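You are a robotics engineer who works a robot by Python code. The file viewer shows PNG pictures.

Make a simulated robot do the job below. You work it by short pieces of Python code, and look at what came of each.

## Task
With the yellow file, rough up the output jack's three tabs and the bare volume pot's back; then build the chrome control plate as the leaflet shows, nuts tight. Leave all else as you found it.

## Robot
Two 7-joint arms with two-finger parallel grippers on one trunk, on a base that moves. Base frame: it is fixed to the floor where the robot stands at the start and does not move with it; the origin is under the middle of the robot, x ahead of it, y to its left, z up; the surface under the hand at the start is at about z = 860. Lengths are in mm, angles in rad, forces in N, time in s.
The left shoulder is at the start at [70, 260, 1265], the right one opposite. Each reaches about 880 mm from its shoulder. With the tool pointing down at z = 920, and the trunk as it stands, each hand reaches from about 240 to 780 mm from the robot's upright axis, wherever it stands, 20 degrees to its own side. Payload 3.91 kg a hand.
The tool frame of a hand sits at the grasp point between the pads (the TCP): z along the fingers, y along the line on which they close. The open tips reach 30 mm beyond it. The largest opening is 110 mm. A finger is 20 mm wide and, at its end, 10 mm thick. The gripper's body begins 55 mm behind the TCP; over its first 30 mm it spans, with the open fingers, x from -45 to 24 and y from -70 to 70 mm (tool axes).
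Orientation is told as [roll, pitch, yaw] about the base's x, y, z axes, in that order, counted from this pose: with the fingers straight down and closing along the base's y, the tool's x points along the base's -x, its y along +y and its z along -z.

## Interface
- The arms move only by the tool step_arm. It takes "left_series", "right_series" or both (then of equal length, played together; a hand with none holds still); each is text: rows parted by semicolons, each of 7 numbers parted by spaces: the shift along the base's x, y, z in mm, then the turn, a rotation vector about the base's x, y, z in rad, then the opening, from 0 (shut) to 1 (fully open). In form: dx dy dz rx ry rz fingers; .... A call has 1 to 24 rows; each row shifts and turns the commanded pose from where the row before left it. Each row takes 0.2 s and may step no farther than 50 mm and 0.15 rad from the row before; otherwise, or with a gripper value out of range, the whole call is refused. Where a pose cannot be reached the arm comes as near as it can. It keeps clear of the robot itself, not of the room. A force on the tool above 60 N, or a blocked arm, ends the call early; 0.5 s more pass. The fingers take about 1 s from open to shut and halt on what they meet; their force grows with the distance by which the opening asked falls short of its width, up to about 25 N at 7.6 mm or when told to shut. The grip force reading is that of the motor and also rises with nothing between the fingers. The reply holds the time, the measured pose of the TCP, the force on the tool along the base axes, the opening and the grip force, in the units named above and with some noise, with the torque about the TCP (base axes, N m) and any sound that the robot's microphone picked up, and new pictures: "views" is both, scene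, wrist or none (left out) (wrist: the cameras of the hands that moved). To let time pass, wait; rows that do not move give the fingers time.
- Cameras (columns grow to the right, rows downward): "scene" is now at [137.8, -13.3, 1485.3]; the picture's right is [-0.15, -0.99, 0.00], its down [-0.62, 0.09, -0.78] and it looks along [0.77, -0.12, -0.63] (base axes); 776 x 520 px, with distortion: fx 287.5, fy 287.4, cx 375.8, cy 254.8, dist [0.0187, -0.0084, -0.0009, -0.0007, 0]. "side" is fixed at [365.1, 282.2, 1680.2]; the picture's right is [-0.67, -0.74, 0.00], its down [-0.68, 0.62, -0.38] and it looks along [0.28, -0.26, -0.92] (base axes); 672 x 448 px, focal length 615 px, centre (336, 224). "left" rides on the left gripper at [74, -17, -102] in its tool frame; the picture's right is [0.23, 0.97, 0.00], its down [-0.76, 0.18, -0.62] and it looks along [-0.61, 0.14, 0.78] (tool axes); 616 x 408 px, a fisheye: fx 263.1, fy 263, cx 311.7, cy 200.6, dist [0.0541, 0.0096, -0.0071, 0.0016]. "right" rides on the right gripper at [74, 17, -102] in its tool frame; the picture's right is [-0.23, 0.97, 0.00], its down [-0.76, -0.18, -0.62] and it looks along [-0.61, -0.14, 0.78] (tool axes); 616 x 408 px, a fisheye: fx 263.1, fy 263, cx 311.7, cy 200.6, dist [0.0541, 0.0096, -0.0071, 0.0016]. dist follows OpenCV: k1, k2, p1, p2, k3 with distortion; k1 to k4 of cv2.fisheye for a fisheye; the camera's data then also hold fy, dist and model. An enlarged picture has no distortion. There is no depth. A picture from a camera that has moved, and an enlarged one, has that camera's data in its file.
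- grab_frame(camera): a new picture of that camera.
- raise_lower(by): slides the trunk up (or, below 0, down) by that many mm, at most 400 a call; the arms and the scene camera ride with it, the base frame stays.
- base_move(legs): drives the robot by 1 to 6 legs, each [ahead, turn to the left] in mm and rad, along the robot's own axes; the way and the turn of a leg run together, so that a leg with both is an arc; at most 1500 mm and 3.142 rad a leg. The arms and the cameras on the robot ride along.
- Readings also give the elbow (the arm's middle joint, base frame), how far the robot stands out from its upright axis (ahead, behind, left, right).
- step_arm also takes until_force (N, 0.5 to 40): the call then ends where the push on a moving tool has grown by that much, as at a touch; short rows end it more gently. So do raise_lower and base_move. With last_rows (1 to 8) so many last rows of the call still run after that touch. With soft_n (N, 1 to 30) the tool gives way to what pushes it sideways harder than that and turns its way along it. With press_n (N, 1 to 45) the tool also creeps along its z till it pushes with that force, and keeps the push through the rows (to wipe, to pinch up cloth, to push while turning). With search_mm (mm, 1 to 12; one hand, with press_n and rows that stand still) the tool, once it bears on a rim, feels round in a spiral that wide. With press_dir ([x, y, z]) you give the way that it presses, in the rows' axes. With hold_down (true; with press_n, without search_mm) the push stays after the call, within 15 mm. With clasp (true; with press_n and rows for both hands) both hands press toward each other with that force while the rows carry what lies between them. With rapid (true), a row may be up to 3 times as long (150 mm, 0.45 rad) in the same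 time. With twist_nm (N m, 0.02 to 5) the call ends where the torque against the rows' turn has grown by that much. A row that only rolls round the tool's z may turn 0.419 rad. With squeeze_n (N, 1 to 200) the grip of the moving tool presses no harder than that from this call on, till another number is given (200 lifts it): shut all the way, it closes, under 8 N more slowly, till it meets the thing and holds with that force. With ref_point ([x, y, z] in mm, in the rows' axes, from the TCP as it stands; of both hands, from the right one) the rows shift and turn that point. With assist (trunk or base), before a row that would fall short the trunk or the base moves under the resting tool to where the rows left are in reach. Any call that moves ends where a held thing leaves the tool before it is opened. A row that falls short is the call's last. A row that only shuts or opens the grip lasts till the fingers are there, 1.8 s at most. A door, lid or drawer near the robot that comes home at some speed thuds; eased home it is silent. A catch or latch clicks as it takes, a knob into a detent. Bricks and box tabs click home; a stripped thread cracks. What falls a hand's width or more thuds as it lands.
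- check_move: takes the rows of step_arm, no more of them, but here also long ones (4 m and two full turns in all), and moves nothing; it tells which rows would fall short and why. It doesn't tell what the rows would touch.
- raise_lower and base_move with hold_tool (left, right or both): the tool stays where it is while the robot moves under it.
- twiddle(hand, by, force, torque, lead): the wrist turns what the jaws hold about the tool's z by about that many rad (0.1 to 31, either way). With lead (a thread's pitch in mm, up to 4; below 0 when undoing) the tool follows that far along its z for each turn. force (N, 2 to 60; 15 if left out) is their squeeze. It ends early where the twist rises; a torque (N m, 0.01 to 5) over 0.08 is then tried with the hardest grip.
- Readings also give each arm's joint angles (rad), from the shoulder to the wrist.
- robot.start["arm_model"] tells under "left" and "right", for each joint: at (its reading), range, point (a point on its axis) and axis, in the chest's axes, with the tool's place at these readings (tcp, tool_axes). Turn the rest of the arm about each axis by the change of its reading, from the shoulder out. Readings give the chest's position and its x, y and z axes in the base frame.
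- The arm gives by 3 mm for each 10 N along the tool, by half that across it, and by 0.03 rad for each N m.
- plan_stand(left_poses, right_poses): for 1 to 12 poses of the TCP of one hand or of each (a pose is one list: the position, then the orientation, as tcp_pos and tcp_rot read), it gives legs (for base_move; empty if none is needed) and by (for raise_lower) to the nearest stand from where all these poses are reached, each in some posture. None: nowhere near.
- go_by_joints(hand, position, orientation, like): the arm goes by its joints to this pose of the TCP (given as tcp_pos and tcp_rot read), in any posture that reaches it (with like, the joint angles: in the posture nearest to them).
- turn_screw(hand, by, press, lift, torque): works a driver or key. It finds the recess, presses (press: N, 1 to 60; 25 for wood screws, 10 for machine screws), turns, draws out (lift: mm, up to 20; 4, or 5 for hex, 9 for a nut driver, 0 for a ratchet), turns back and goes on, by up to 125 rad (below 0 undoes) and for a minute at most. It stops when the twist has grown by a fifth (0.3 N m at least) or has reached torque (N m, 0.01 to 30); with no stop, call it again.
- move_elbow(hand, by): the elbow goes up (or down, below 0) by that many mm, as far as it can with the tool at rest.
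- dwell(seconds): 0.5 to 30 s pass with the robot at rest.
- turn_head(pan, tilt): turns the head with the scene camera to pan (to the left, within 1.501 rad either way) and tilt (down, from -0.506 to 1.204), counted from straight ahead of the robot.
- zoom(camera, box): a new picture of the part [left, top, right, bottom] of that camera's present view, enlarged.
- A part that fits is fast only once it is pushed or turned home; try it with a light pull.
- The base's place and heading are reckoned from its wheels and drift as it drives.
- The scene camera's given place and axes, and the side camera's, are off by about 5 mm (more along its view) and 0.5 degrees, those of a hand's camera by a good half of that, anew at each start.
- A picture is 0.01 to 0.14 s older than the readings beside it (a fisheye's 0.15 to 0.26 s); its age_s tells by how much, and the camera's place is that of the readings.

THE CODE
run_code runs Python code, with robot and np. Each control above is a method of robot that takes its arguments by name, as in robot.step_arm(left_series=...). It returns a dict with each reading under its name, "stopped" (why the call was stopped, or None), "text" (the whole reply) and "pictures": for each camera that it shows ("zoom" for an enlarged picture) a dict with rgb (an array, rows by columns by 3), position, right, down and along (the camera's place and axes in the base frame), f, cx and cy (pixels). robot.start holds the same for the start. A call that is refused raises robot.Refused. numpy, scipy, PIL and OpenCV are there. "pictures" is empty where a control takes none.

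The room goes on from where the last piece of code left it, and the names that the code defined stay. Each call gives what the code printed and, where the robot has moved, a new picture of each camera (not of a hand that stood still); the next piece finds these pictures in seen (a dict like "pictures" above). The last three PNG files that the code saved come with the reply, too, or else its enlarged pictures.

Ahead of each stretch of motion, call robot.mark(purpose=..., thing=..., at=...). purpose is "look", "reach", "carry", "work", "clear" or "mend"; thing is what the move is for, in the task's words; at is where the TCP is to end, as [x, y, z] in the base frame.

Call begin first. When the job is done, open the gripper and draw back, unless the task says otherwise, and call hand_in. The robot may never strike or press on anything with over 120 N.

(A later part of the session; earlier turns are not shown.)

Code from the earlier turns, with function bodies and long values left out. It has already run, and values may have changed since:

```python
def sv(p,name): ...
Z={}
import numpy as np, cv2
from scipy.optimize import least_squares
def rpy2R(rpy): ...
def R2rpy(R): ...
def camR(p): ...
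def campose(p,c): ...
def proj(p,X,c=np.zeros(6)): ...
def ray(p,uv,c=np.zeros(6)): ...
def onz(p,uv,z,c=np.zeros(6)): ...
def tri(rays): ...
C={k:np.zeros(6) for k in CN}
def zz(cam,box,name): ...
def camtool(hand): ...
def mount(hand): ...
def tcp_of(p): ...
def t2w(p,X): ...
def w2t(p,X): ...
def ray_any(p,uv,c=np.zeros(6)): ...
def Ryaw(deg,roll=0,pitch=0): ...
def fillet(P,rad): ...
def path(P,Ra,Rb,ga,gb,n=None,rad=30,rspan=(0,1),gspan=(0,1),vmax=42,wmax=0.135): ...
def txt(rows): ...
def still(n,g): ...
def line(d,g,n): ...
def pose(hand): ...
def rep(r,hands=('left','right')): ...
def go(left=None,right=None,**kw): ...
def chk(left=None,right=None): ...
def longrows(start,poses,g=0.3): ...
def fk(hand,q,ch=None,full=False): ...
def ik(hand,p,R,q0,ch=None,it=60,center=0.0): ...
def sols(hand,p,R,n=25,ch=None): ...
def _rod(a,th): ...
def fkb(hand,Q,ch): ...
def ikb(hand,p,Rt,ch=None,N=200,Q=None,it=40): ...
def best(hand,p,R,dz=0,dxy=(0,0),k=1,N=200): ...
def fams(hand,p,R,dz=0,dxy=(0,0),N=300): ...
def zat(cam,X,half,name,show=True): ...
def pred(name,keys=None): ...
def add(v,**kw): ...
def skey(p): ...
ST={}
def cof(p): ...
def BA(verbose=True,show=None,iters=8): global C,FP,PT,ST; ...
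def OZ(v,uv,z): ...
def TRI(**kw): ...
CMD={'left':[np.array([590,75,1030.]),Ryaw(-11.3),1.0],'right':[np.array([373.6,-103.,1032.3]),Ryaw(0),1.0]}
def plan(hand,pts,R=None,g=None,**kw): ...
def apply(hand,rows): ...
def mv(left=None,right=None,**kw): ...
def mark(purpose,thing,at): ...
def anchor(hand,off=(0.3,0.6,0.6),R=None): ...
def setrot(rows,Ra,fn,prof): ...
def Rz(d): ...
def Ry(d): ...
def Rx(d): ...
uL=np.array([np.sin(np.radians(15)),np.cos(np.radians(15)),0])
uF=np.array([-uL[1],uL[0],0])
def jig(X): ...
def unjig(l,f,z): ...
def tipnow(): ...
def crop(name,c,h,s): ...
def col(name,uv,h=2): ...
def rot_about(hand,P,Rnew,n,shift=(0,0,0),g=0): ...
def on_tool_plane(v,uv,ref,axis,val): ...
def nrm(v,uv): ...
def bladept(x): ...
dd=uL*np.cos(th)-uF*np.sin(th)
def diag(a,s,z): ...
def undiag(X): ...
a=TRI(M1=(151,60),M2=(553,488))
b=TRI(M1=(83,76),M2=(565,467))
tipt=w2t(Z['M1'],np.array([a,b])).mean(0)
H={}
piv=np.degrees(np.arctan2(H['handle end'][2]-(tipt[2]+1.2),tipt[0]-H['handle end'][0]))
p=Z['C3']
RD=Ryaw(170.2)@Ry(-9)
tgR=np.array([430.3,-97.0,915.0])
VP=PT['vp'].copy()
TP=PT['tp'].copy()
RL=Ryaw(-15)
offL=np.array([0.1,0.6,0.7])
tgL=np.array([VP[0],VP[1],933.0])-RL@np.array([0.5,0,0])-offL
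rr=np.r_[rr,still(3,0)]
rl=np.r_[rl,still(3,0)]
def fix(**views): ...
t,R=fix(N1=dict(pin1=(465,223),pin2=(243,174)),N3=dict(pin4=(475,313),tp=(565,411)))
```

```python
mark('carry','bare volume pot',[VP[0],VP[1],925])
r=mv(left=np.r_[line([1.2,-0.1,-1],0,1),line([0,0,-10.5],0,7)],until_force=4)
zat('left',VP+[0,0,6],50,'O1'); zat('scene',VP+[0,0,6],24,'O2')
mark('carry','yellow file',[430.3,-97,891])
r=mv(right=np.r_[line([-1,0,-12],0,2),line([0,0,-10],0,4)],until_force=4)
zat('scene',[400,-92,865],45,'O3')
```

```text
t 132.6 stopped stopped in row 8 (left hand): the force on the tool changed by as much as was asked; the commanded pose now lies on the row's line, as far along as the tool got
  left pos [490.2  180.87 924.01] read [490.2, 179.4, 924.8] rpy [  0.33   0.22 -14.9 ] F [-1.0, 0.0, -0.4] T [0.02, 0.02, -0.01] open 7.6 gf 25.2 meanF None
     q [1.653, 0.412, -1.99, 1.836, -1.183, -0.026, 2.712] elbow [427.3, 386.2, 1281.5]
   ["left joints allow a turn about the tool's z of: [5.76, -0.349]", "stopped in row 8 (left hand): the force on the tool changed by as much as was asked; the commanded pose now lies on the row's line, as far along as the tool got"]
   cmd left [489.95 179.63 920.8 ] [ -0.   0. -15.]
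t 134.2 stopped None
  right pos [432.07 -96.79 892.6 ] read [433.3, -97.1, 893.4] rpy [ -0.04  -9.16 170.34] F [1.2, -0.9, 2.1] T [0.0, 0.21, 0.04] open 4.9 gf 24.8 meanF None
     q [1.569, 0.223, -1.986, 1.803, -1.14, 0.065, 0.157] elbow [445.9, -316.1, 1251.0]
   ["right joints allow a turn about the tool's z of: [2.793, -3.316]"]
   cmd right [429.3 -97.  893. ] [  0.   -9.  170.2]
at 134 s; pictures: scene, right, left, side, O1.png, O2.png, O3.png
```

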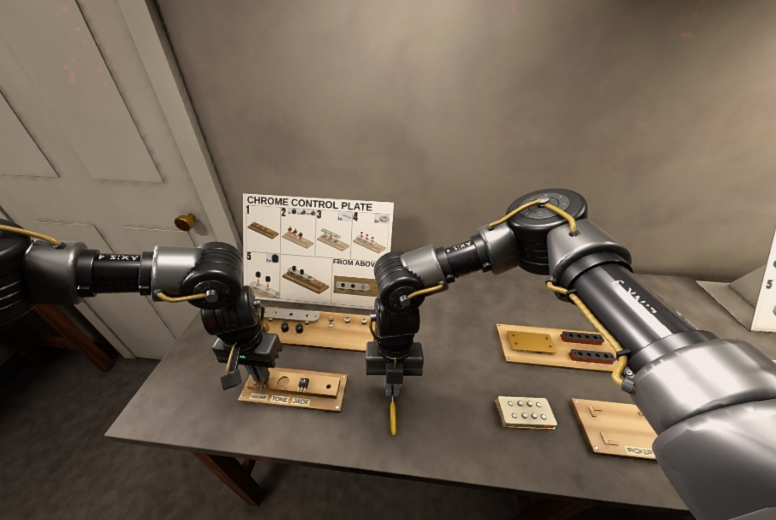

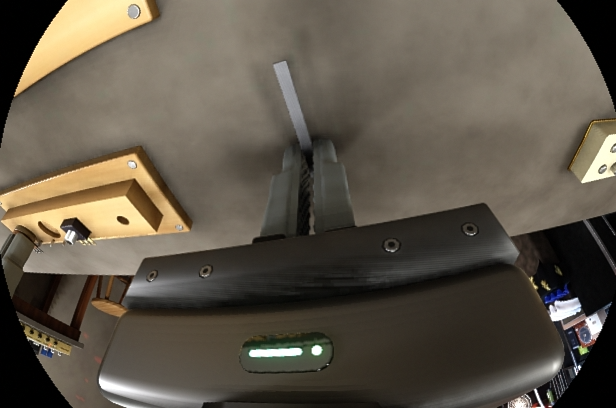

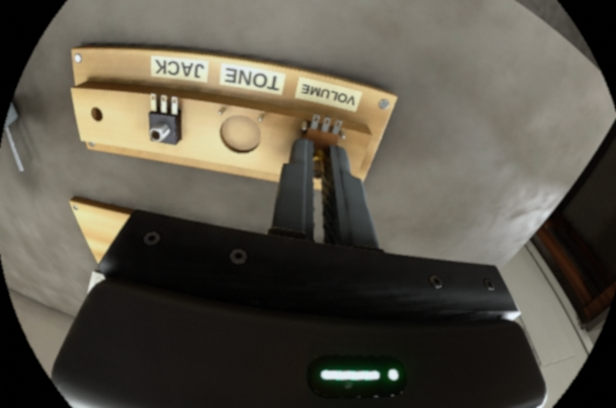

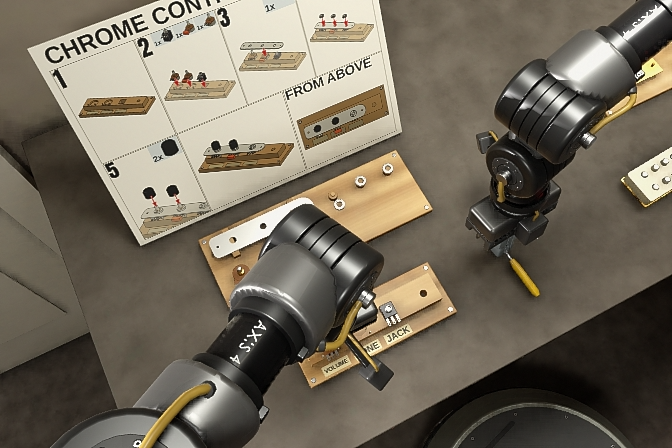

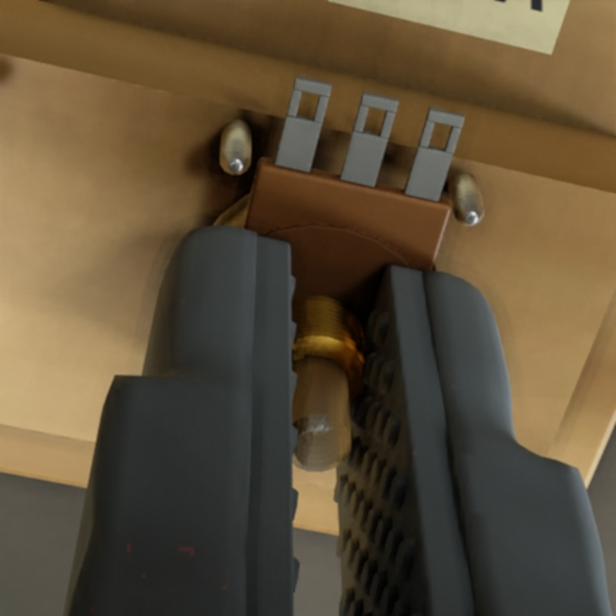

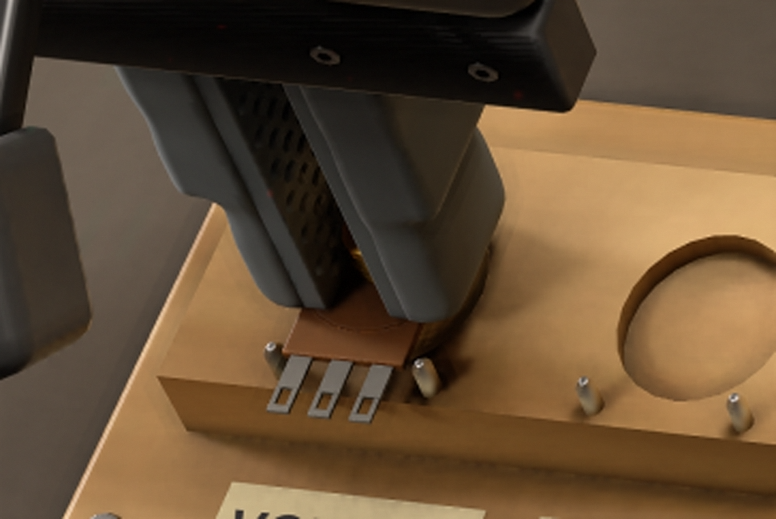

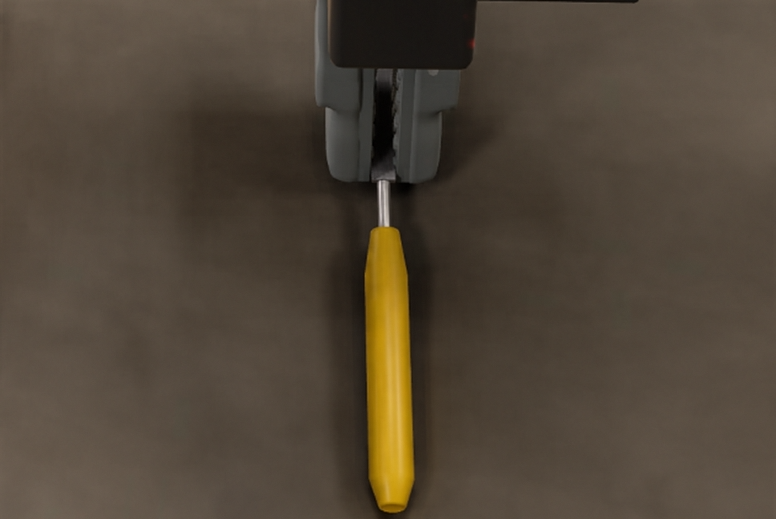

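```python
CMD['left'][0]=np.array([489.95,179.63,924.0])
mark('clear','yellow file',[450,-130,990])
r=mv(left=still(3,18/110),right=np.r_[line([0,0,-1],0,1),still(2,24/110)])
print(PT['tshaft'],PT['cap'],TRI(a2=(267,311),g3=(395,211),h3=(337,299)))
tpot=np.array([PT['tshaft'][0],PT['tshaft'][1],883.3]); d=PT['cap']-tpot; yt=np.degrees(np.arctan2(-d[1],-d[0])); print(yt)
c=CMD['left'][0]; tg=tpot+[0,-0.3,40]
rl=np.r_[plan('left',[[c[0],c[1],962],[tg[0],tg[1],962],tg],R=Ryaw(yt),g=18/110,n=11,rad=[20,22],rspan=(.15,.85)),still(3,18/110)]
c=CMD['right'][0]
rr=np.r_[plan('right',[[c[0],c[1],950],[480,-125,985]],R=Ryaw(150),g=26/110,n=11,rad=30,rspan=(.25,1)),still(3,26/110)]
chk(left=rl,right=rr)
mark('reach','tone pot',tpot+[0,0,30.3])
r=mv(left=rl,right=rr)
zat('left',tpot+[-6,5,3],52,'P1'); zat('scene',unjig(50,5,893),48,'P2'); zat('scene',[415,-94,862],60,'P3'); pred('P1'); pred('P3')
```

```text
t 135.4 stopped None
  left pos [491.31 180.02 924.05] read [491.4, 179.4, 923.2] rpy [  0.22   0.25 -14.88] F [-0.2, 0.4, -0.2] T [-0.01, 0.01, 0.04] open 17.4 gf 0.1 meanF [-0.21, -0.32, 0.57]
     q [1.651, 0.41, -1.99, 1.831, -1.183, -0.024, 2.71] elbow [426.5, 384.6, 1281.0]
  right pos [432.64 -94.83 891.65] read [430.9, -94.8, 891.3] rpy [ -0.12  -8.6  170.37] F [0.7, 1.7, 3.5] T [0.04, -0.02, 0.0] open 23.3 gf 0.0 meanF [0.16, 1.83, 2.73]
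     q [1.567, 0.222, -1.988, 1.808, -1.138, 0.049, 0.164] elbow [444.0, -315.3, 1249.4]
   ["left joints allow a turn about the tool's z of: [5.76, -0.349]", "right joints allow a turn about the tool's z of: [2.793, -3.316]"]
   cmd left [489.95 179.63 924.  ] [ -0.   0. -15.]
   cmd right [429.3 -97.  892. ] [  0.   -9.  170.2]
[636.92 201.95 900.79] [616.   219.6  880.95] [636.49 201.96 882.38]
-40.144507331718565
every row is in reach
t 138.2 stopped None
  left pos [638.49 201.93 923.19] read [638.6, 202.6, 923.9] rpy [  0.13   0.11 -39.9 ] F [0.0, -0.2, 0.4] T [-0.04, 0.02, -0.02] open 17.4 gf 0.1 meanF [0.0, 0.2, -0.03]
     q [1.648, 0.215, -2.143, 1.091, -1.1, 0.312, 1.806] elbow [445.1, 312.2, 1276.6]
  right pos [ 483.56 -124.2   983.02] read [482.5, -124.4, 983.2] rpy [ -0.03   0.07 149.98] F [-0.1, -0.1, 0.5] T [-0.02, -0.01, -0.01] open 25.1 gf 0.0 meanF [0.12, -0.05, -0.19]
     q [1.791, 0.284, -1.976, 1.874, -1.183, 0.103, 0.52] elbow [436.8, -338.0, 1334.1]
   ["left joints allow a turn about the tool's z of: [5.061, -1.396]", "right joints allow a turn about the tool's z of: [2.443, -3.665]"]
   cmd left [636.92 201.65 923.3 ] [  0.     0.   -40.14]
   cmd right [ 480. -125.  985.] [  0.   0. 150.]
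P1 {'P_NL': (508.2, 34.4), 'tshaft': (288.3, 460.9), 'cap': (354.6, 115.3)}
P3 {'J_FR': (72.6, 115.7), 'J_NR': (33.2, 309.9), 'B_FR': (48.5, 120.8), 'B_NR': (24.1, 235.0), 'f_tip': (380.6, 58.6), 'f_heel': (386.1, 255.4), 'f_hfront': (387.1, 291.6), 'f_hend': (392.6, 491.7)}
at 138 s; pictures: scene, right, left, side, P1.png, P2.png, P3.png
```

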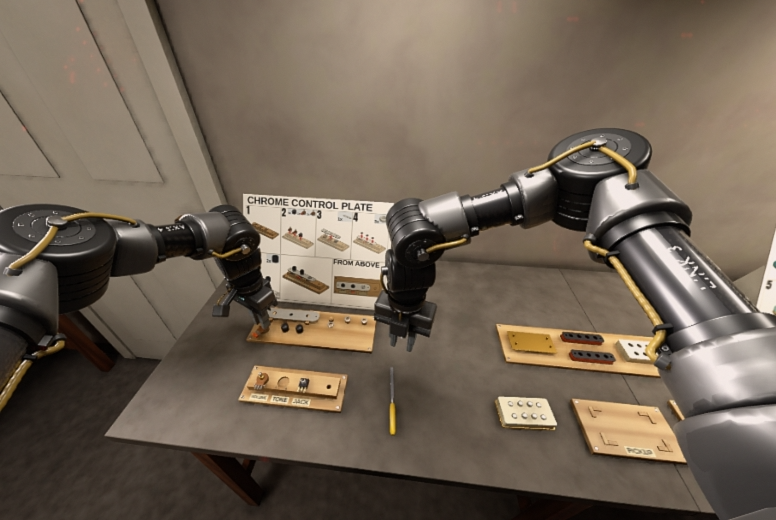

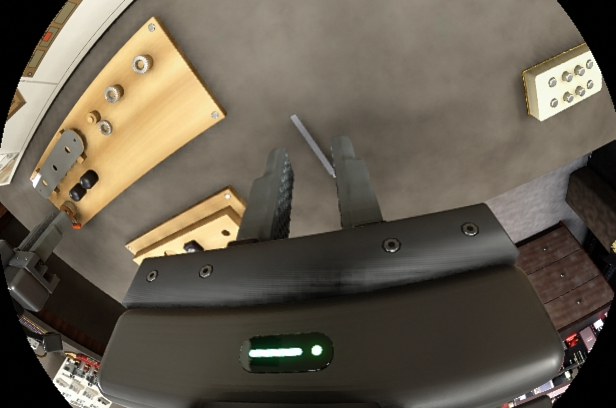

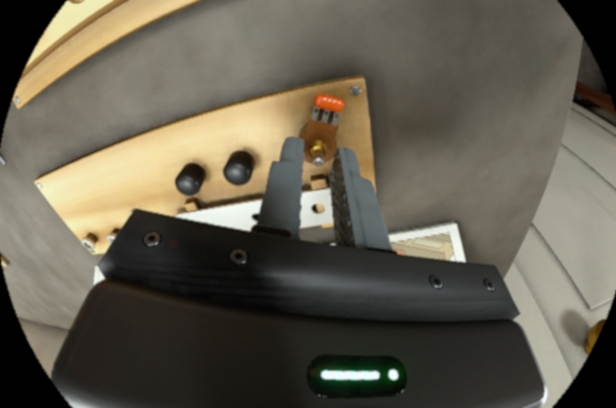

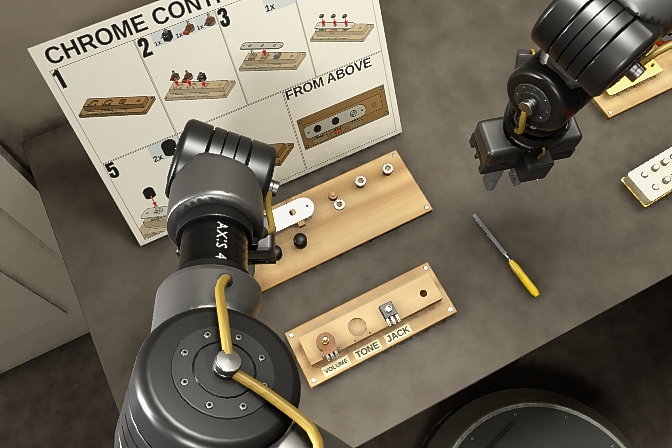

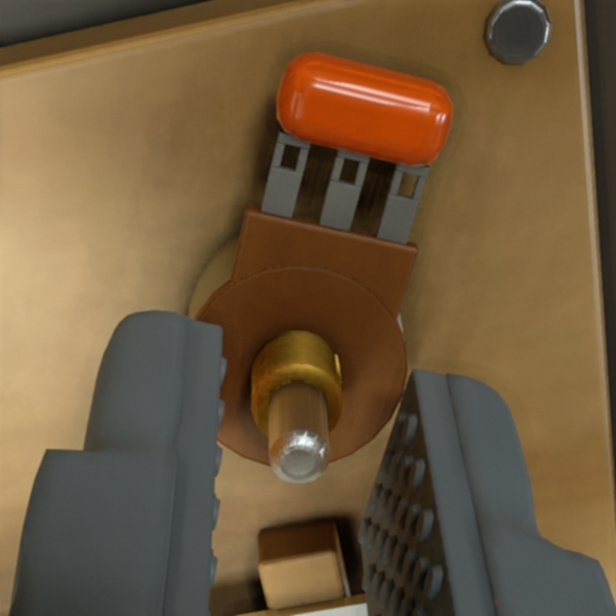

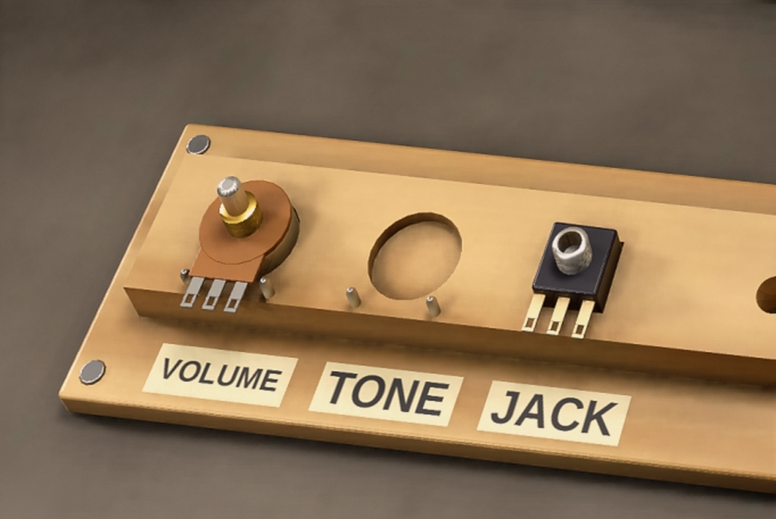

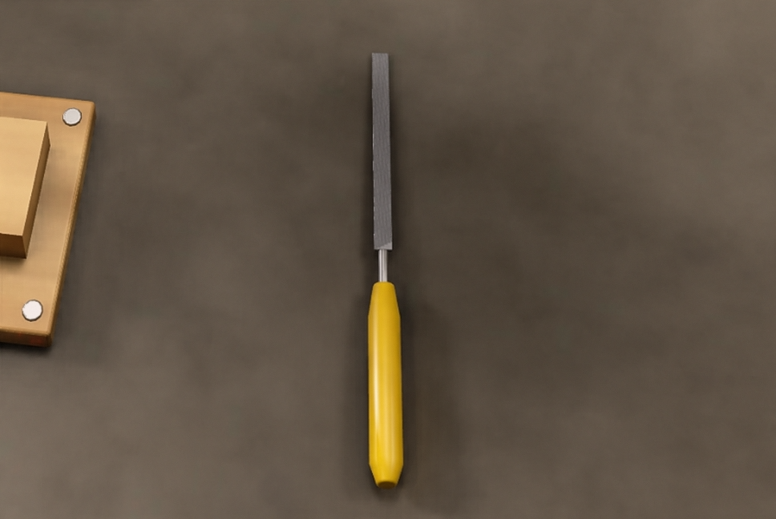

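```python
t,R=tcp_of(Z['P1'])
def onZ0(v,uv,z): return onz(Z[v],uv,z,C[Z[v]['cam']])
a=onZ0('P1',(299,461),901.6); b=onZ0('P1',(296.5,366),883.3); l=[onZ0('P1',u,883.3) for u in [(246,210),(418,246)]]
print(w2t(Z['P1'],np.array([a,b]+l)))
d=(a+b)/2-t; d[2]=0; print(d)
rows=np.r_[line(d*0.8+[0,0,-4],14/110,2),line([0,0,-8],14/110,6)]
r=mv(left=rows,until_force=3)
CMD['left'][0][2]=pose('left')[0][2]-0.7
r=mv(left=np.r_[line([0,0,-0.4],12/110,1),still(1,0)])
zat('left',tpot+[-6,5,3],52,'Q1')
```

```text
[[ 1.86 -0.16 21.6 ]
 [ 2.7  -0.33 39.9 ]
 [17.91 -9.27 39.91]
 [18.27  8.34 39.95]]
[-1.91  1.36  0.  ]
t 140.2 stopped None
  left pos [635.31 203.5  913.45] read [635.0, 202.8, 912.2] rpy [  0.12   0.15 -40.29] F [1.5, 0.7, 1.4] T [0.0, -0.02, 0.01] open 13.3 gf 0.0 meanF None
     q [1.63, 0.22, -2.143, 1.096, -1.087, 0.295, 1.801] elbow [446.3, 317.2, 1271.7]
   ["left joints allow a turn about the tool's z of: [5.061, -1.396]"]
   cmd left [635.4  202.74 911.3 ] [  0.     0.   -40.14]
t 140.9 stopped None
  left pos [635.34 203.03 913.69] read [635.1, 202.4, 912.4] rpy [  0.11   0.11 -40.3 ] F [0.9, -0.4, 3.9] T [-0.02, 0.03, 0.0] open 7.7 gf 24.8 meanF None
     q [1.63, 0.22, -2.143, 1.096, -1.087, 0.295, 1.801] elbow [446.3, 317.2, 1271.7]
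   ["left joints allow a turn about the tool's z of: [5.061, -1.396]"]
   cmd left [635.4  202.74 912.35] [  0.     0.   -40.14]
at 141 s; pictures: scene, left, side, Q1.png
```

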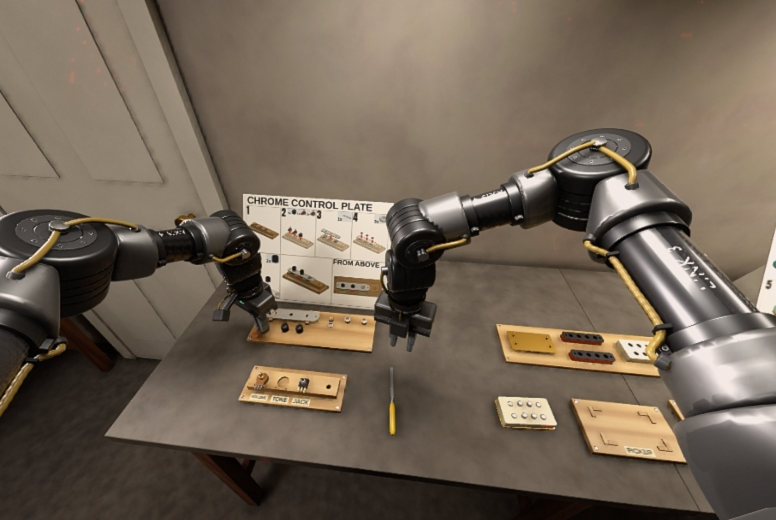

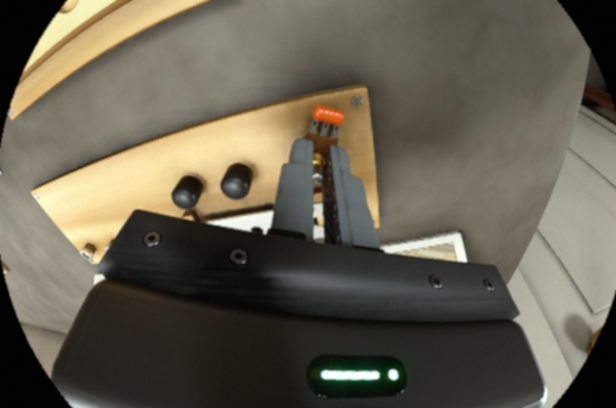

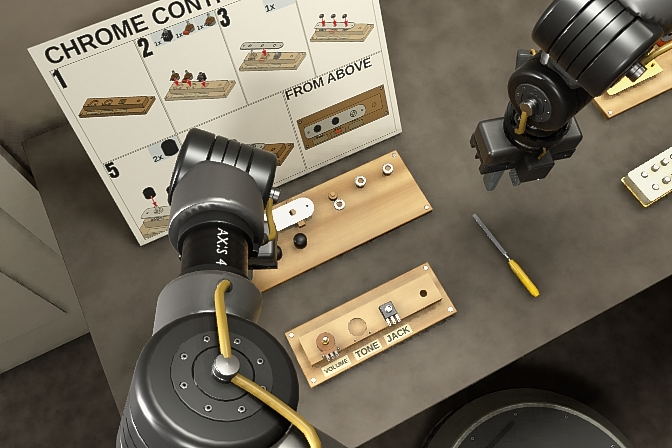

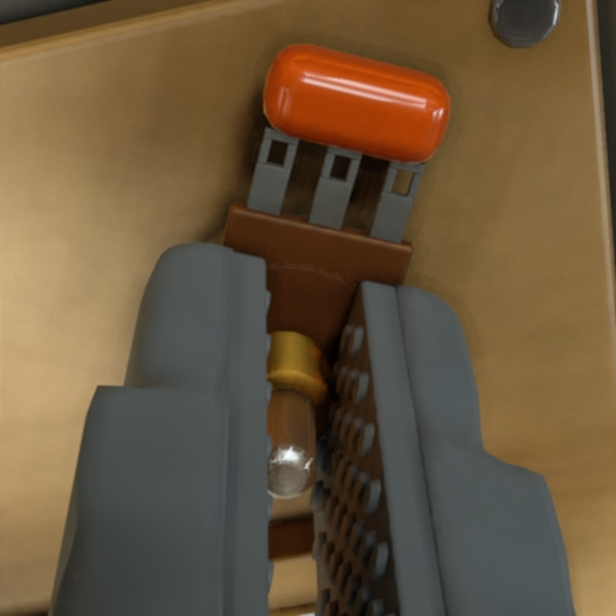

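```python
def intool(v,uv,z):
    t,R=tcp_of(Z[v]); o,d=ray(Z[v],uv,C[Z[v]['cam']]); o=R.T@(o-t); d=R.T@d; return o+d*(z-o[2])/d[2]
print([intool('C3',u,30.3) for u in [(235,166),(443,211)]],intool('C3',(301,478),11.6))
print([intool('Q1',u,30.3) for u in [(229,205),(412,244)]],intool('Q1',(289,478),11.6))
c=CMD['left'][0]; tg=np.array([TP[0]+0.2,TP[1]-0.3,932.3])
rl=np.r_[plan('left',[[c[0],c[1],962],[tg[0],tg[1],962],tg],R=Ryaw(-15),n=12,rad=[28,22],rspan=(.15,.85)),still(3,0)]
chk(left=rl); mark('carry','tone pot',[TP[0],TP[1],924.5])
r=mv(left=rl)
zat('left',TP+[-4,0,6],52,'R1'); zat('scene',TP+[0,0,6],24,'R2'); zat('left',unjig(92,5,890),55,'R3'); pred('R1');pred('R3')
```

```text
[array([16.81, -9.11, 30.3 ]), array([16.98,  8.49, 30.3 ])] [ 0.55  0.18 11.6 ]
[array([14.24, -9.3 , 30.3 ]), array([14.43,  8.44, 30.3 ])] [-2.    0.24 11.6 ]
every row is in reach
t 144.0 stopped None
  left pos [477.86 136.19 932.28] read [476.7, 136.6, 932.2] rpy [  0.35   0.25 -15.14] F [-0.3, 0.1, -0.1] T [-0.01, -0.01, -0.02] open 7.5 gf 24.8 meanF [0.09, 0.11, -0.09]
     q [1.656, 0.316, -1.944, 1.854, -1.222, -0.016, 2.827] elbow [438.2, 349.4, 1280.7]
   ["left joints allow a turn about the tool's z of: [5.934, -0.175]"]
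   cmd left [476.7  135.61 932.3 ] [  0.   0. -15.]
R1 {'tp': (304.7, 331.5), 'pin3': (446.7, 257.5), 'pin4': (234.3, 210.7)}
R3 {'J_FL': (353.2, 525.8), 'J_NL': (584.6, 121.2), 'vp': (256.5, 349.9), 'B_NL': (526.8, 278.9), 'pin1': (403.6, 293.5), 'pin2': (231.5, 255.6), 'pin3': (36.0, 211.8)}
at 144 s; pictures: scene, left, side, R1.png, R2.png, R3.png
```

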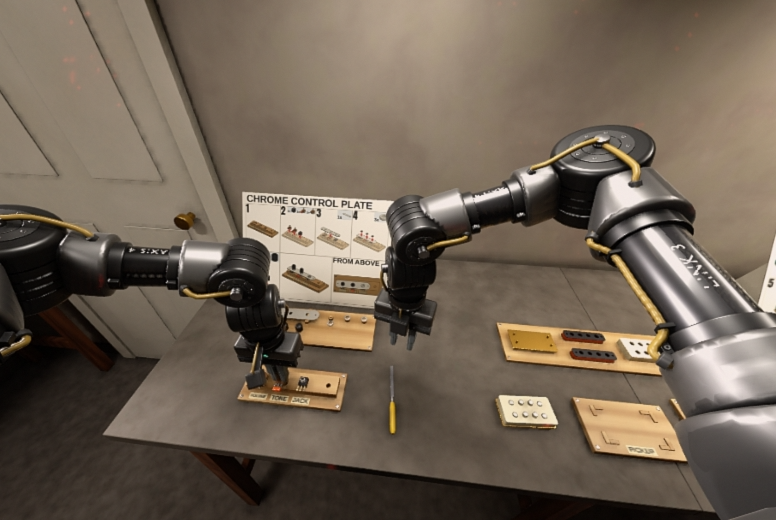

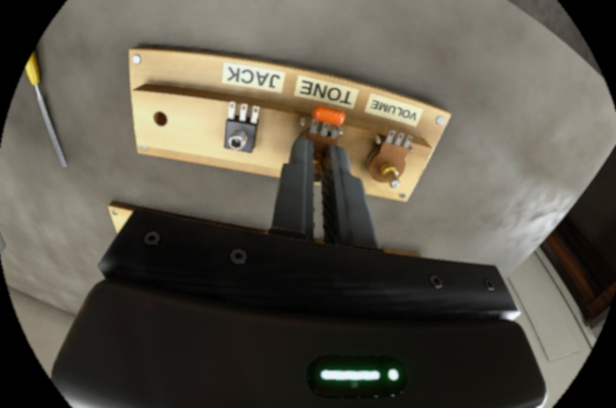

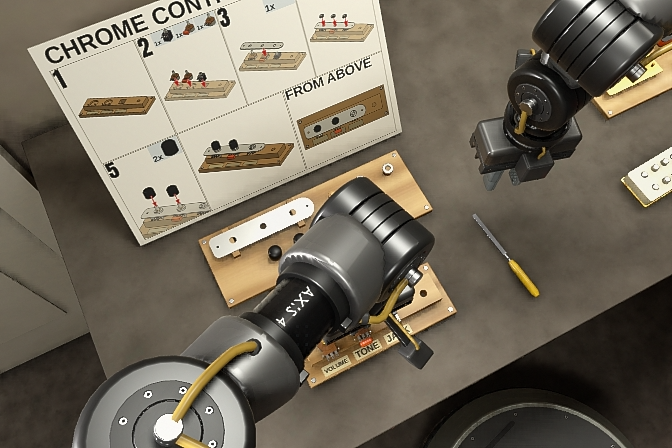

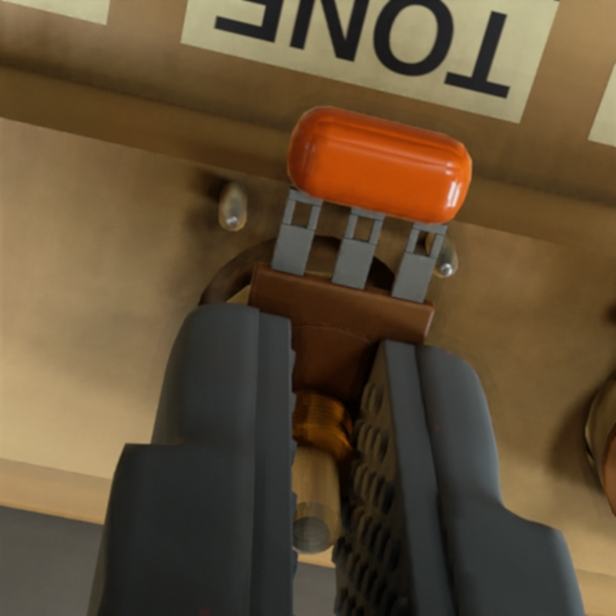

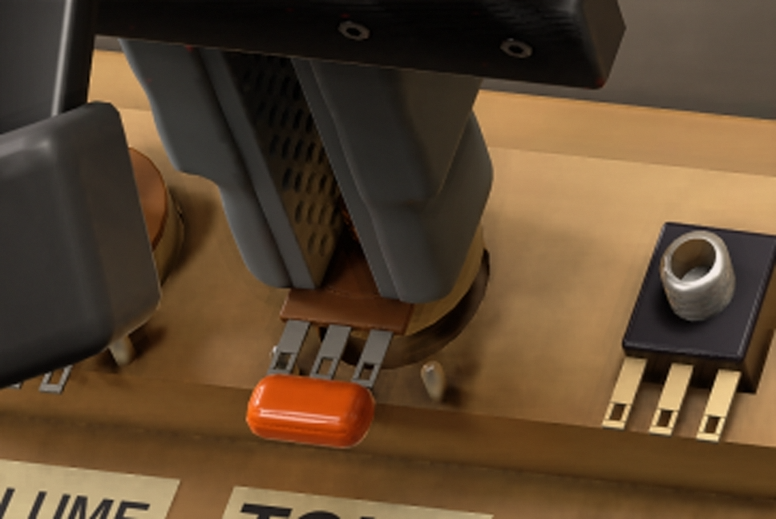

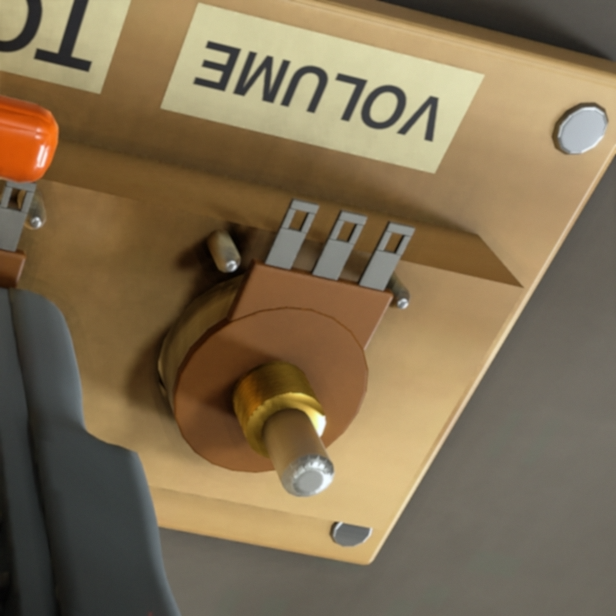

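```python
t,R=fix(R1=dict(pin3=(446,268),pin4=(232,221)),R3=dict(pin1=(402,302),pin2=(231,265),J_NL=(581,129),B_NL=(524,287),J_FL=(351,531)))
pb=t+R@np.array([-2.05,0,43.3]); d=TP-pb; d[2]=0; print(pb,d)
r=mv(left=np.r_[line(d+[0,0,-0.7],0,2),still(1,0),line([0,0,-10],0,7)],until_force=4)
zat('left',TP+[-4,0,6],52,'S1'); zat('scene',TP+[0,0,6],24,'S2')
```

```text
fix [476.89 136.3  931.98] shift [-0.96  0.11 -0.3 ] rms 0.47
[478.76 136.11 888.67] [-2.26 -0.2   0.  ]
t 146.5 stopped stopped in row 10 (left hand): the force on the tool changed by as much as was asked; the commanded pose now lies on the row's line, as far along as the tool got
  left pos [474.55 136.17 924.84] read [474.6, 135.6, 924.3] rpy [  0.69   0.06 -15.01] F [2.5, 1.1, 1.1] T [0.12, -0.08, 0.03] open 7.5 gf 24.9 meanF None
     q [1.642, 0.311, -1.948, 1.861, -1.222, -0.038, 2.84] elbow [438.1, 347.9, 1274.1]
   ["left joints allow a turn about the tool's z of: [5.934, -0.175]", "stopped in row 10 (left hand): the force on the tool changed by as much as was asked; the commanded pose now lies on the row's line, as far along as the tool got"]
   cmd left [474.44 135.41 921.6 ] [  0.   0. -15.]
at 146 s; pictures: scene, left, side, S1.png, S2.png
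```

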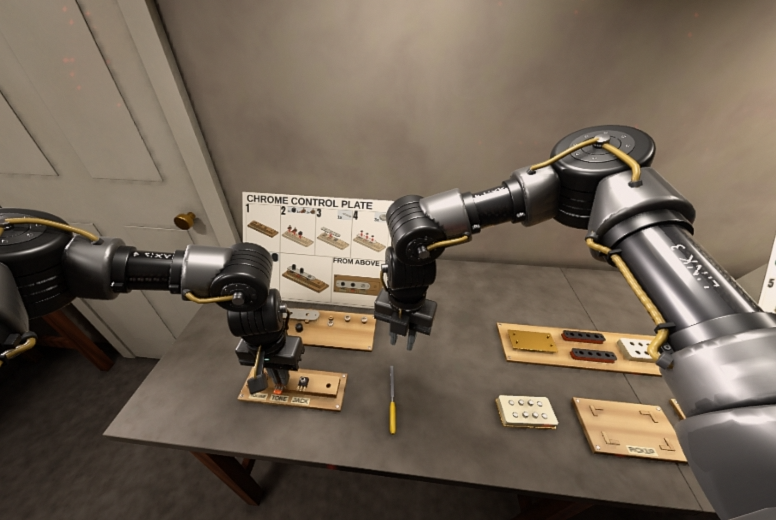

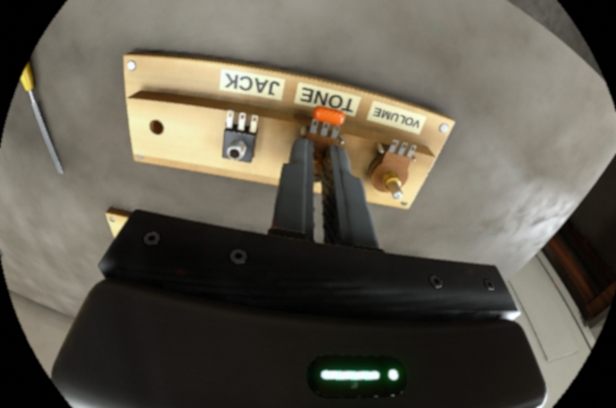

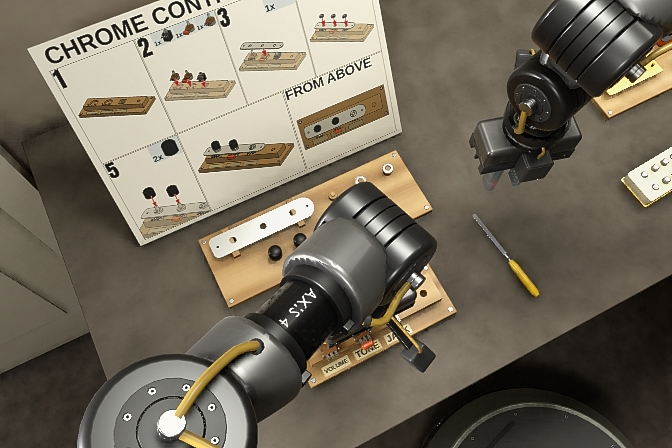

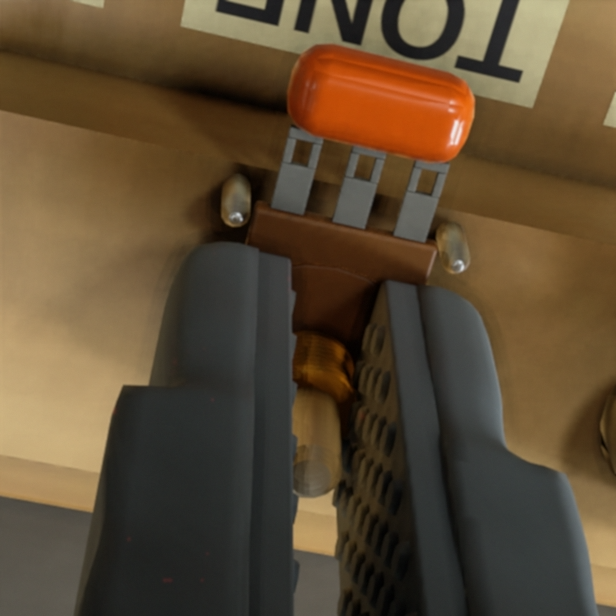

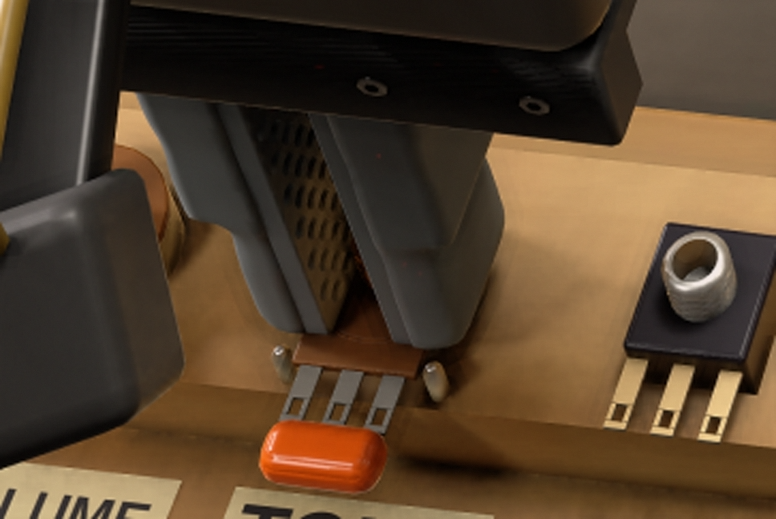

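```python
CMD['left'][0]=np.array([474.44,135.41,924.3])
mark('clear','tone pot',[474,135,960])
r=mv(left=still(2,16/110))
PM=PT['ph_M'].copy(); d=PT['ps_L']-PT['ps_R']; yp=np.degrees(np.arctan2(d[0],d[1])); print(PM,PT['ph_L'],PT['ph_R'],yp)
g=PM-uL*22; tg=np.array([g[0]-0.5,g[1]-0.3,925.0])
c=CMD['left'][0]
rl=np.r_[plan('left',[[c[0],c[1],965],[tg[0],tg[1],965],tg],R=Ryaw(-90-yp),g=42/110,n=17,rad=[20,25],rspan=(.08,.9),gspan=(.25,.75)),still(3,42/110)]
print(np.linalg.norm(rl[:,3:6],axis=1).max()); chk(left=rl)
mark('reach','chrome control plate',[tg[0],tg[1],904])
r=mv(left=rl)
zat('left',PM+uL*0,95,'T1'); zat('scene',unjig(46,5,897),48,'T2'); zat('side',unjig(46,5,897),65,'T3'); pred('T1')
```

```text
t 147.2 stopped None
  left pos [472.96 137.44 924.87] read [472.9, 133.9, 925.0] rpy [  0.18  -0.09 -14.92] F [0.6, -0.8, 0.4] T [0.0, 0.0, -0.03] open 15.5 gf 0.2 meanF [0.35, 0.75, 0.34]
     q [1.639, 0.318, -1.946, 1.864, -1.216, -0.04, 2.836] elbow [436.8, 352.3, 1271.7]
   ["left joints allow a turn about the tool's z of: [5.934, -0.175]"]
   cmd left [474.44 135.41 924.3 ] [  0.   0. -15.]
[671.4  135.93 879.43] [683.19 180.42 879.45] [659.8   91.36 879.46] 14.809485171260615
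0.1379160588495964
every row is in reach
t 151.3 stopped None
  left pos [665.41 115.56 925.14] read [664.6, 114.0, 924.4] rpy [   0.19    0.17 -104.66] F [0.0, -0.3, -0.2] T [-0.02, -0.02, -0.02] open 41.6 gf 0.1 meanF [-0.07, 0.12, 0.09]
     q [1.627, -0.066, -2.278, 0.773, -1.063, 0.525, 0.705] elbow [445.9, 209.9, 1261.3]
   ["left joints allow a turn about the tool's z of: [4.014, -2.967]"]
   cmd left [665.21 114.38 925.  ] [   0.      0.   -104.81]
T1 {'ph_R': (249.4, 534.4), 'ph_M': (298.0, 355.4), 'ph_L': (370.3, 93.5), 'ps_R': (229.2, 603.3)}
at 151 s; pictures: scene, left, side, T1.png, T2.png, T3.png
```

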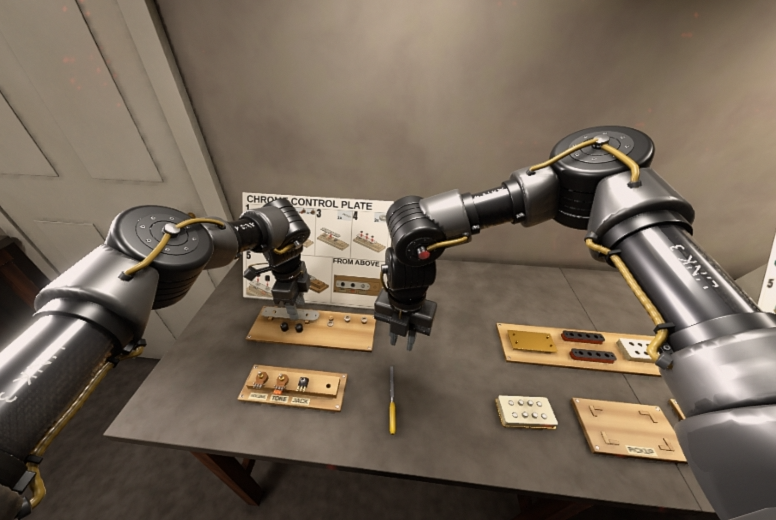

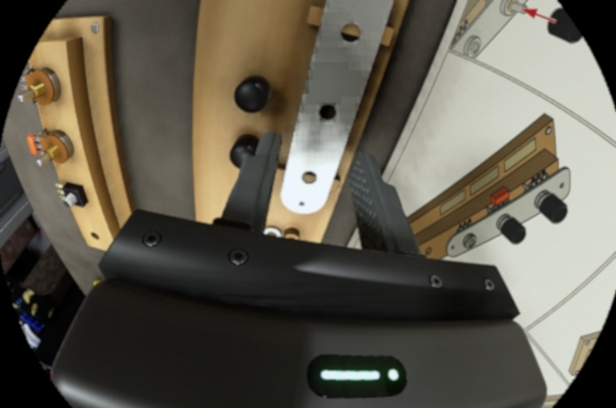

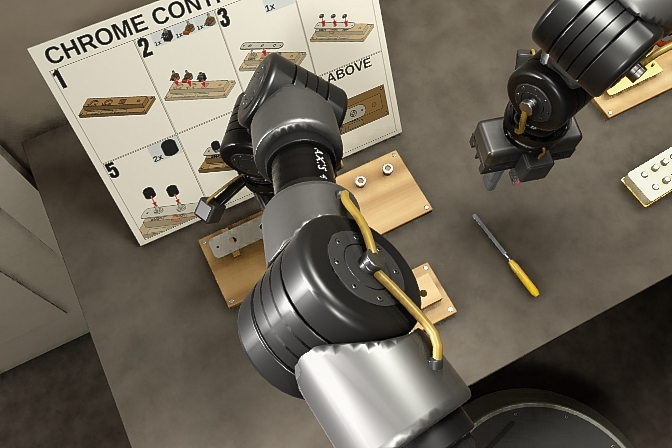

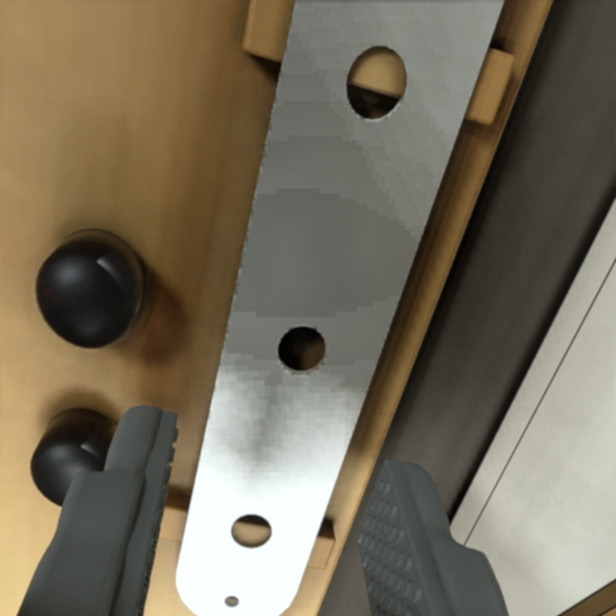

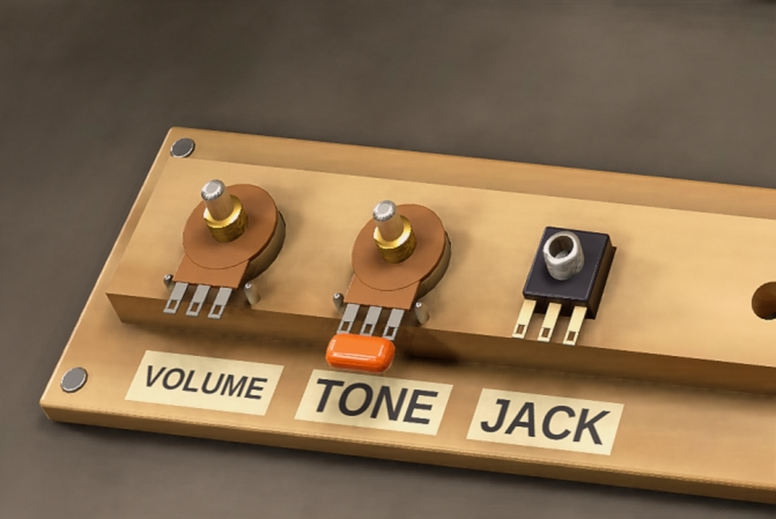

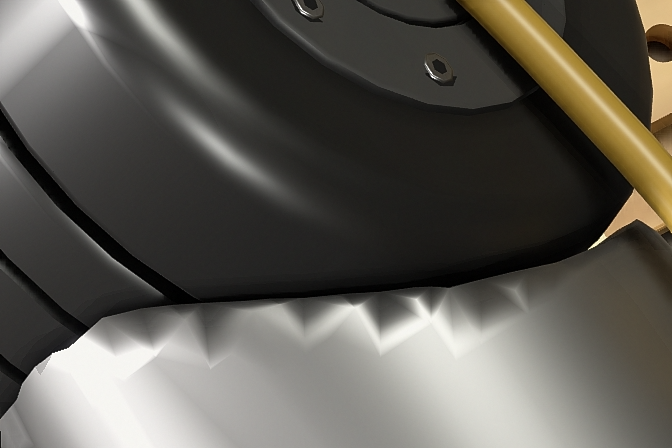

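```python
t,R=tcp_of(Z['T1'])
hs=np.array([onZ0('T1',u,879.7) for u in [(377,82.5),(302,349),(251.5,531)]]); print(w2t(Z['T1'],hs))
print('edges',w2t(Z['T1'],np.array([onZ0('T1',u,879.7) for u in [(214,385),(372,385),(279,70),(484,70)]])))
print('knobs',w2t(Z['T1'],np.array([onZ0('T1',u,880) for u in [(91,288),(78,455)]])))
e=hs[1]-uL*22-t; e[2]=0; print(e)
rows=np.r_[line(e*0.7+[0,0,-8],40/110,2),line([0,0,-12.8],40/110,3),still(1,40/110)]
r=mv(left=rows)
r=mv(left=still(1,0))
zat('left',PM,105,'U1'); zat('scene',PM-uL*10,40,'U2')
```

```text
[[ 68.81   1.21  45.65]
 [ 22.67   0.91  45.51]
 [-23.71   0.78  45.37]]
edges [[ 10.9  -15.42  45.42]
 [ 18.65  17.62  45.55]
 [ 66.67 -15.26  45.59]
 [ 74.5   18.02  45.72]]
knobs [[ 24.86 -42.76  45.08]
 [-12.35 -42.56  44.97]]
[1.1  0.54 0.  ]
t 152.7 stopped None
  left pos [666.62 116.23 904.71] read [665.7, 115.5, 903.3] rpy [   0.27    0.05 -104.72] F [0.0, -0.1, 0.2] T [0.02, 0.02, -0.02] open 40.0 gf 0.1 meanF None
     q [1.581, -0.086, -2.304, 0.717, -1.04, 0.534, 0.693] elbow [445.4, 201.8, 1243.1]
   ["left joints allow a turn about the tool's z of: [3.84, -2.793]"]
   cmd left [665.98 114.76 904.2 ] [   0.      0.   -104.81]
t 153.2 stopped None
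  left pos [666.81 116.26 904.59] read [666.0, 115.6, 903.2] rpy [   0.25    0.07 -104.71] F [-0.3, 0.5, 0.3] T [0.06, 0.01, 0.04] open 31.3 gf 24.3 meanF [0.14, 0.3, 0.02]
     q [1.581, -0.087, -2.306, 0.712, -1.04, 0.538, 0.691] elbow [444.3, 204.4, 1244.8]
   ["left joints allow a turn about the tool's z of: [3.84, -2.793]"]
   cmd left [665.98 114.76 904.2 ] [   0.      0.   -104.81]
at 153 s; pictures: scene, left, side, U1.png, U2.png
```

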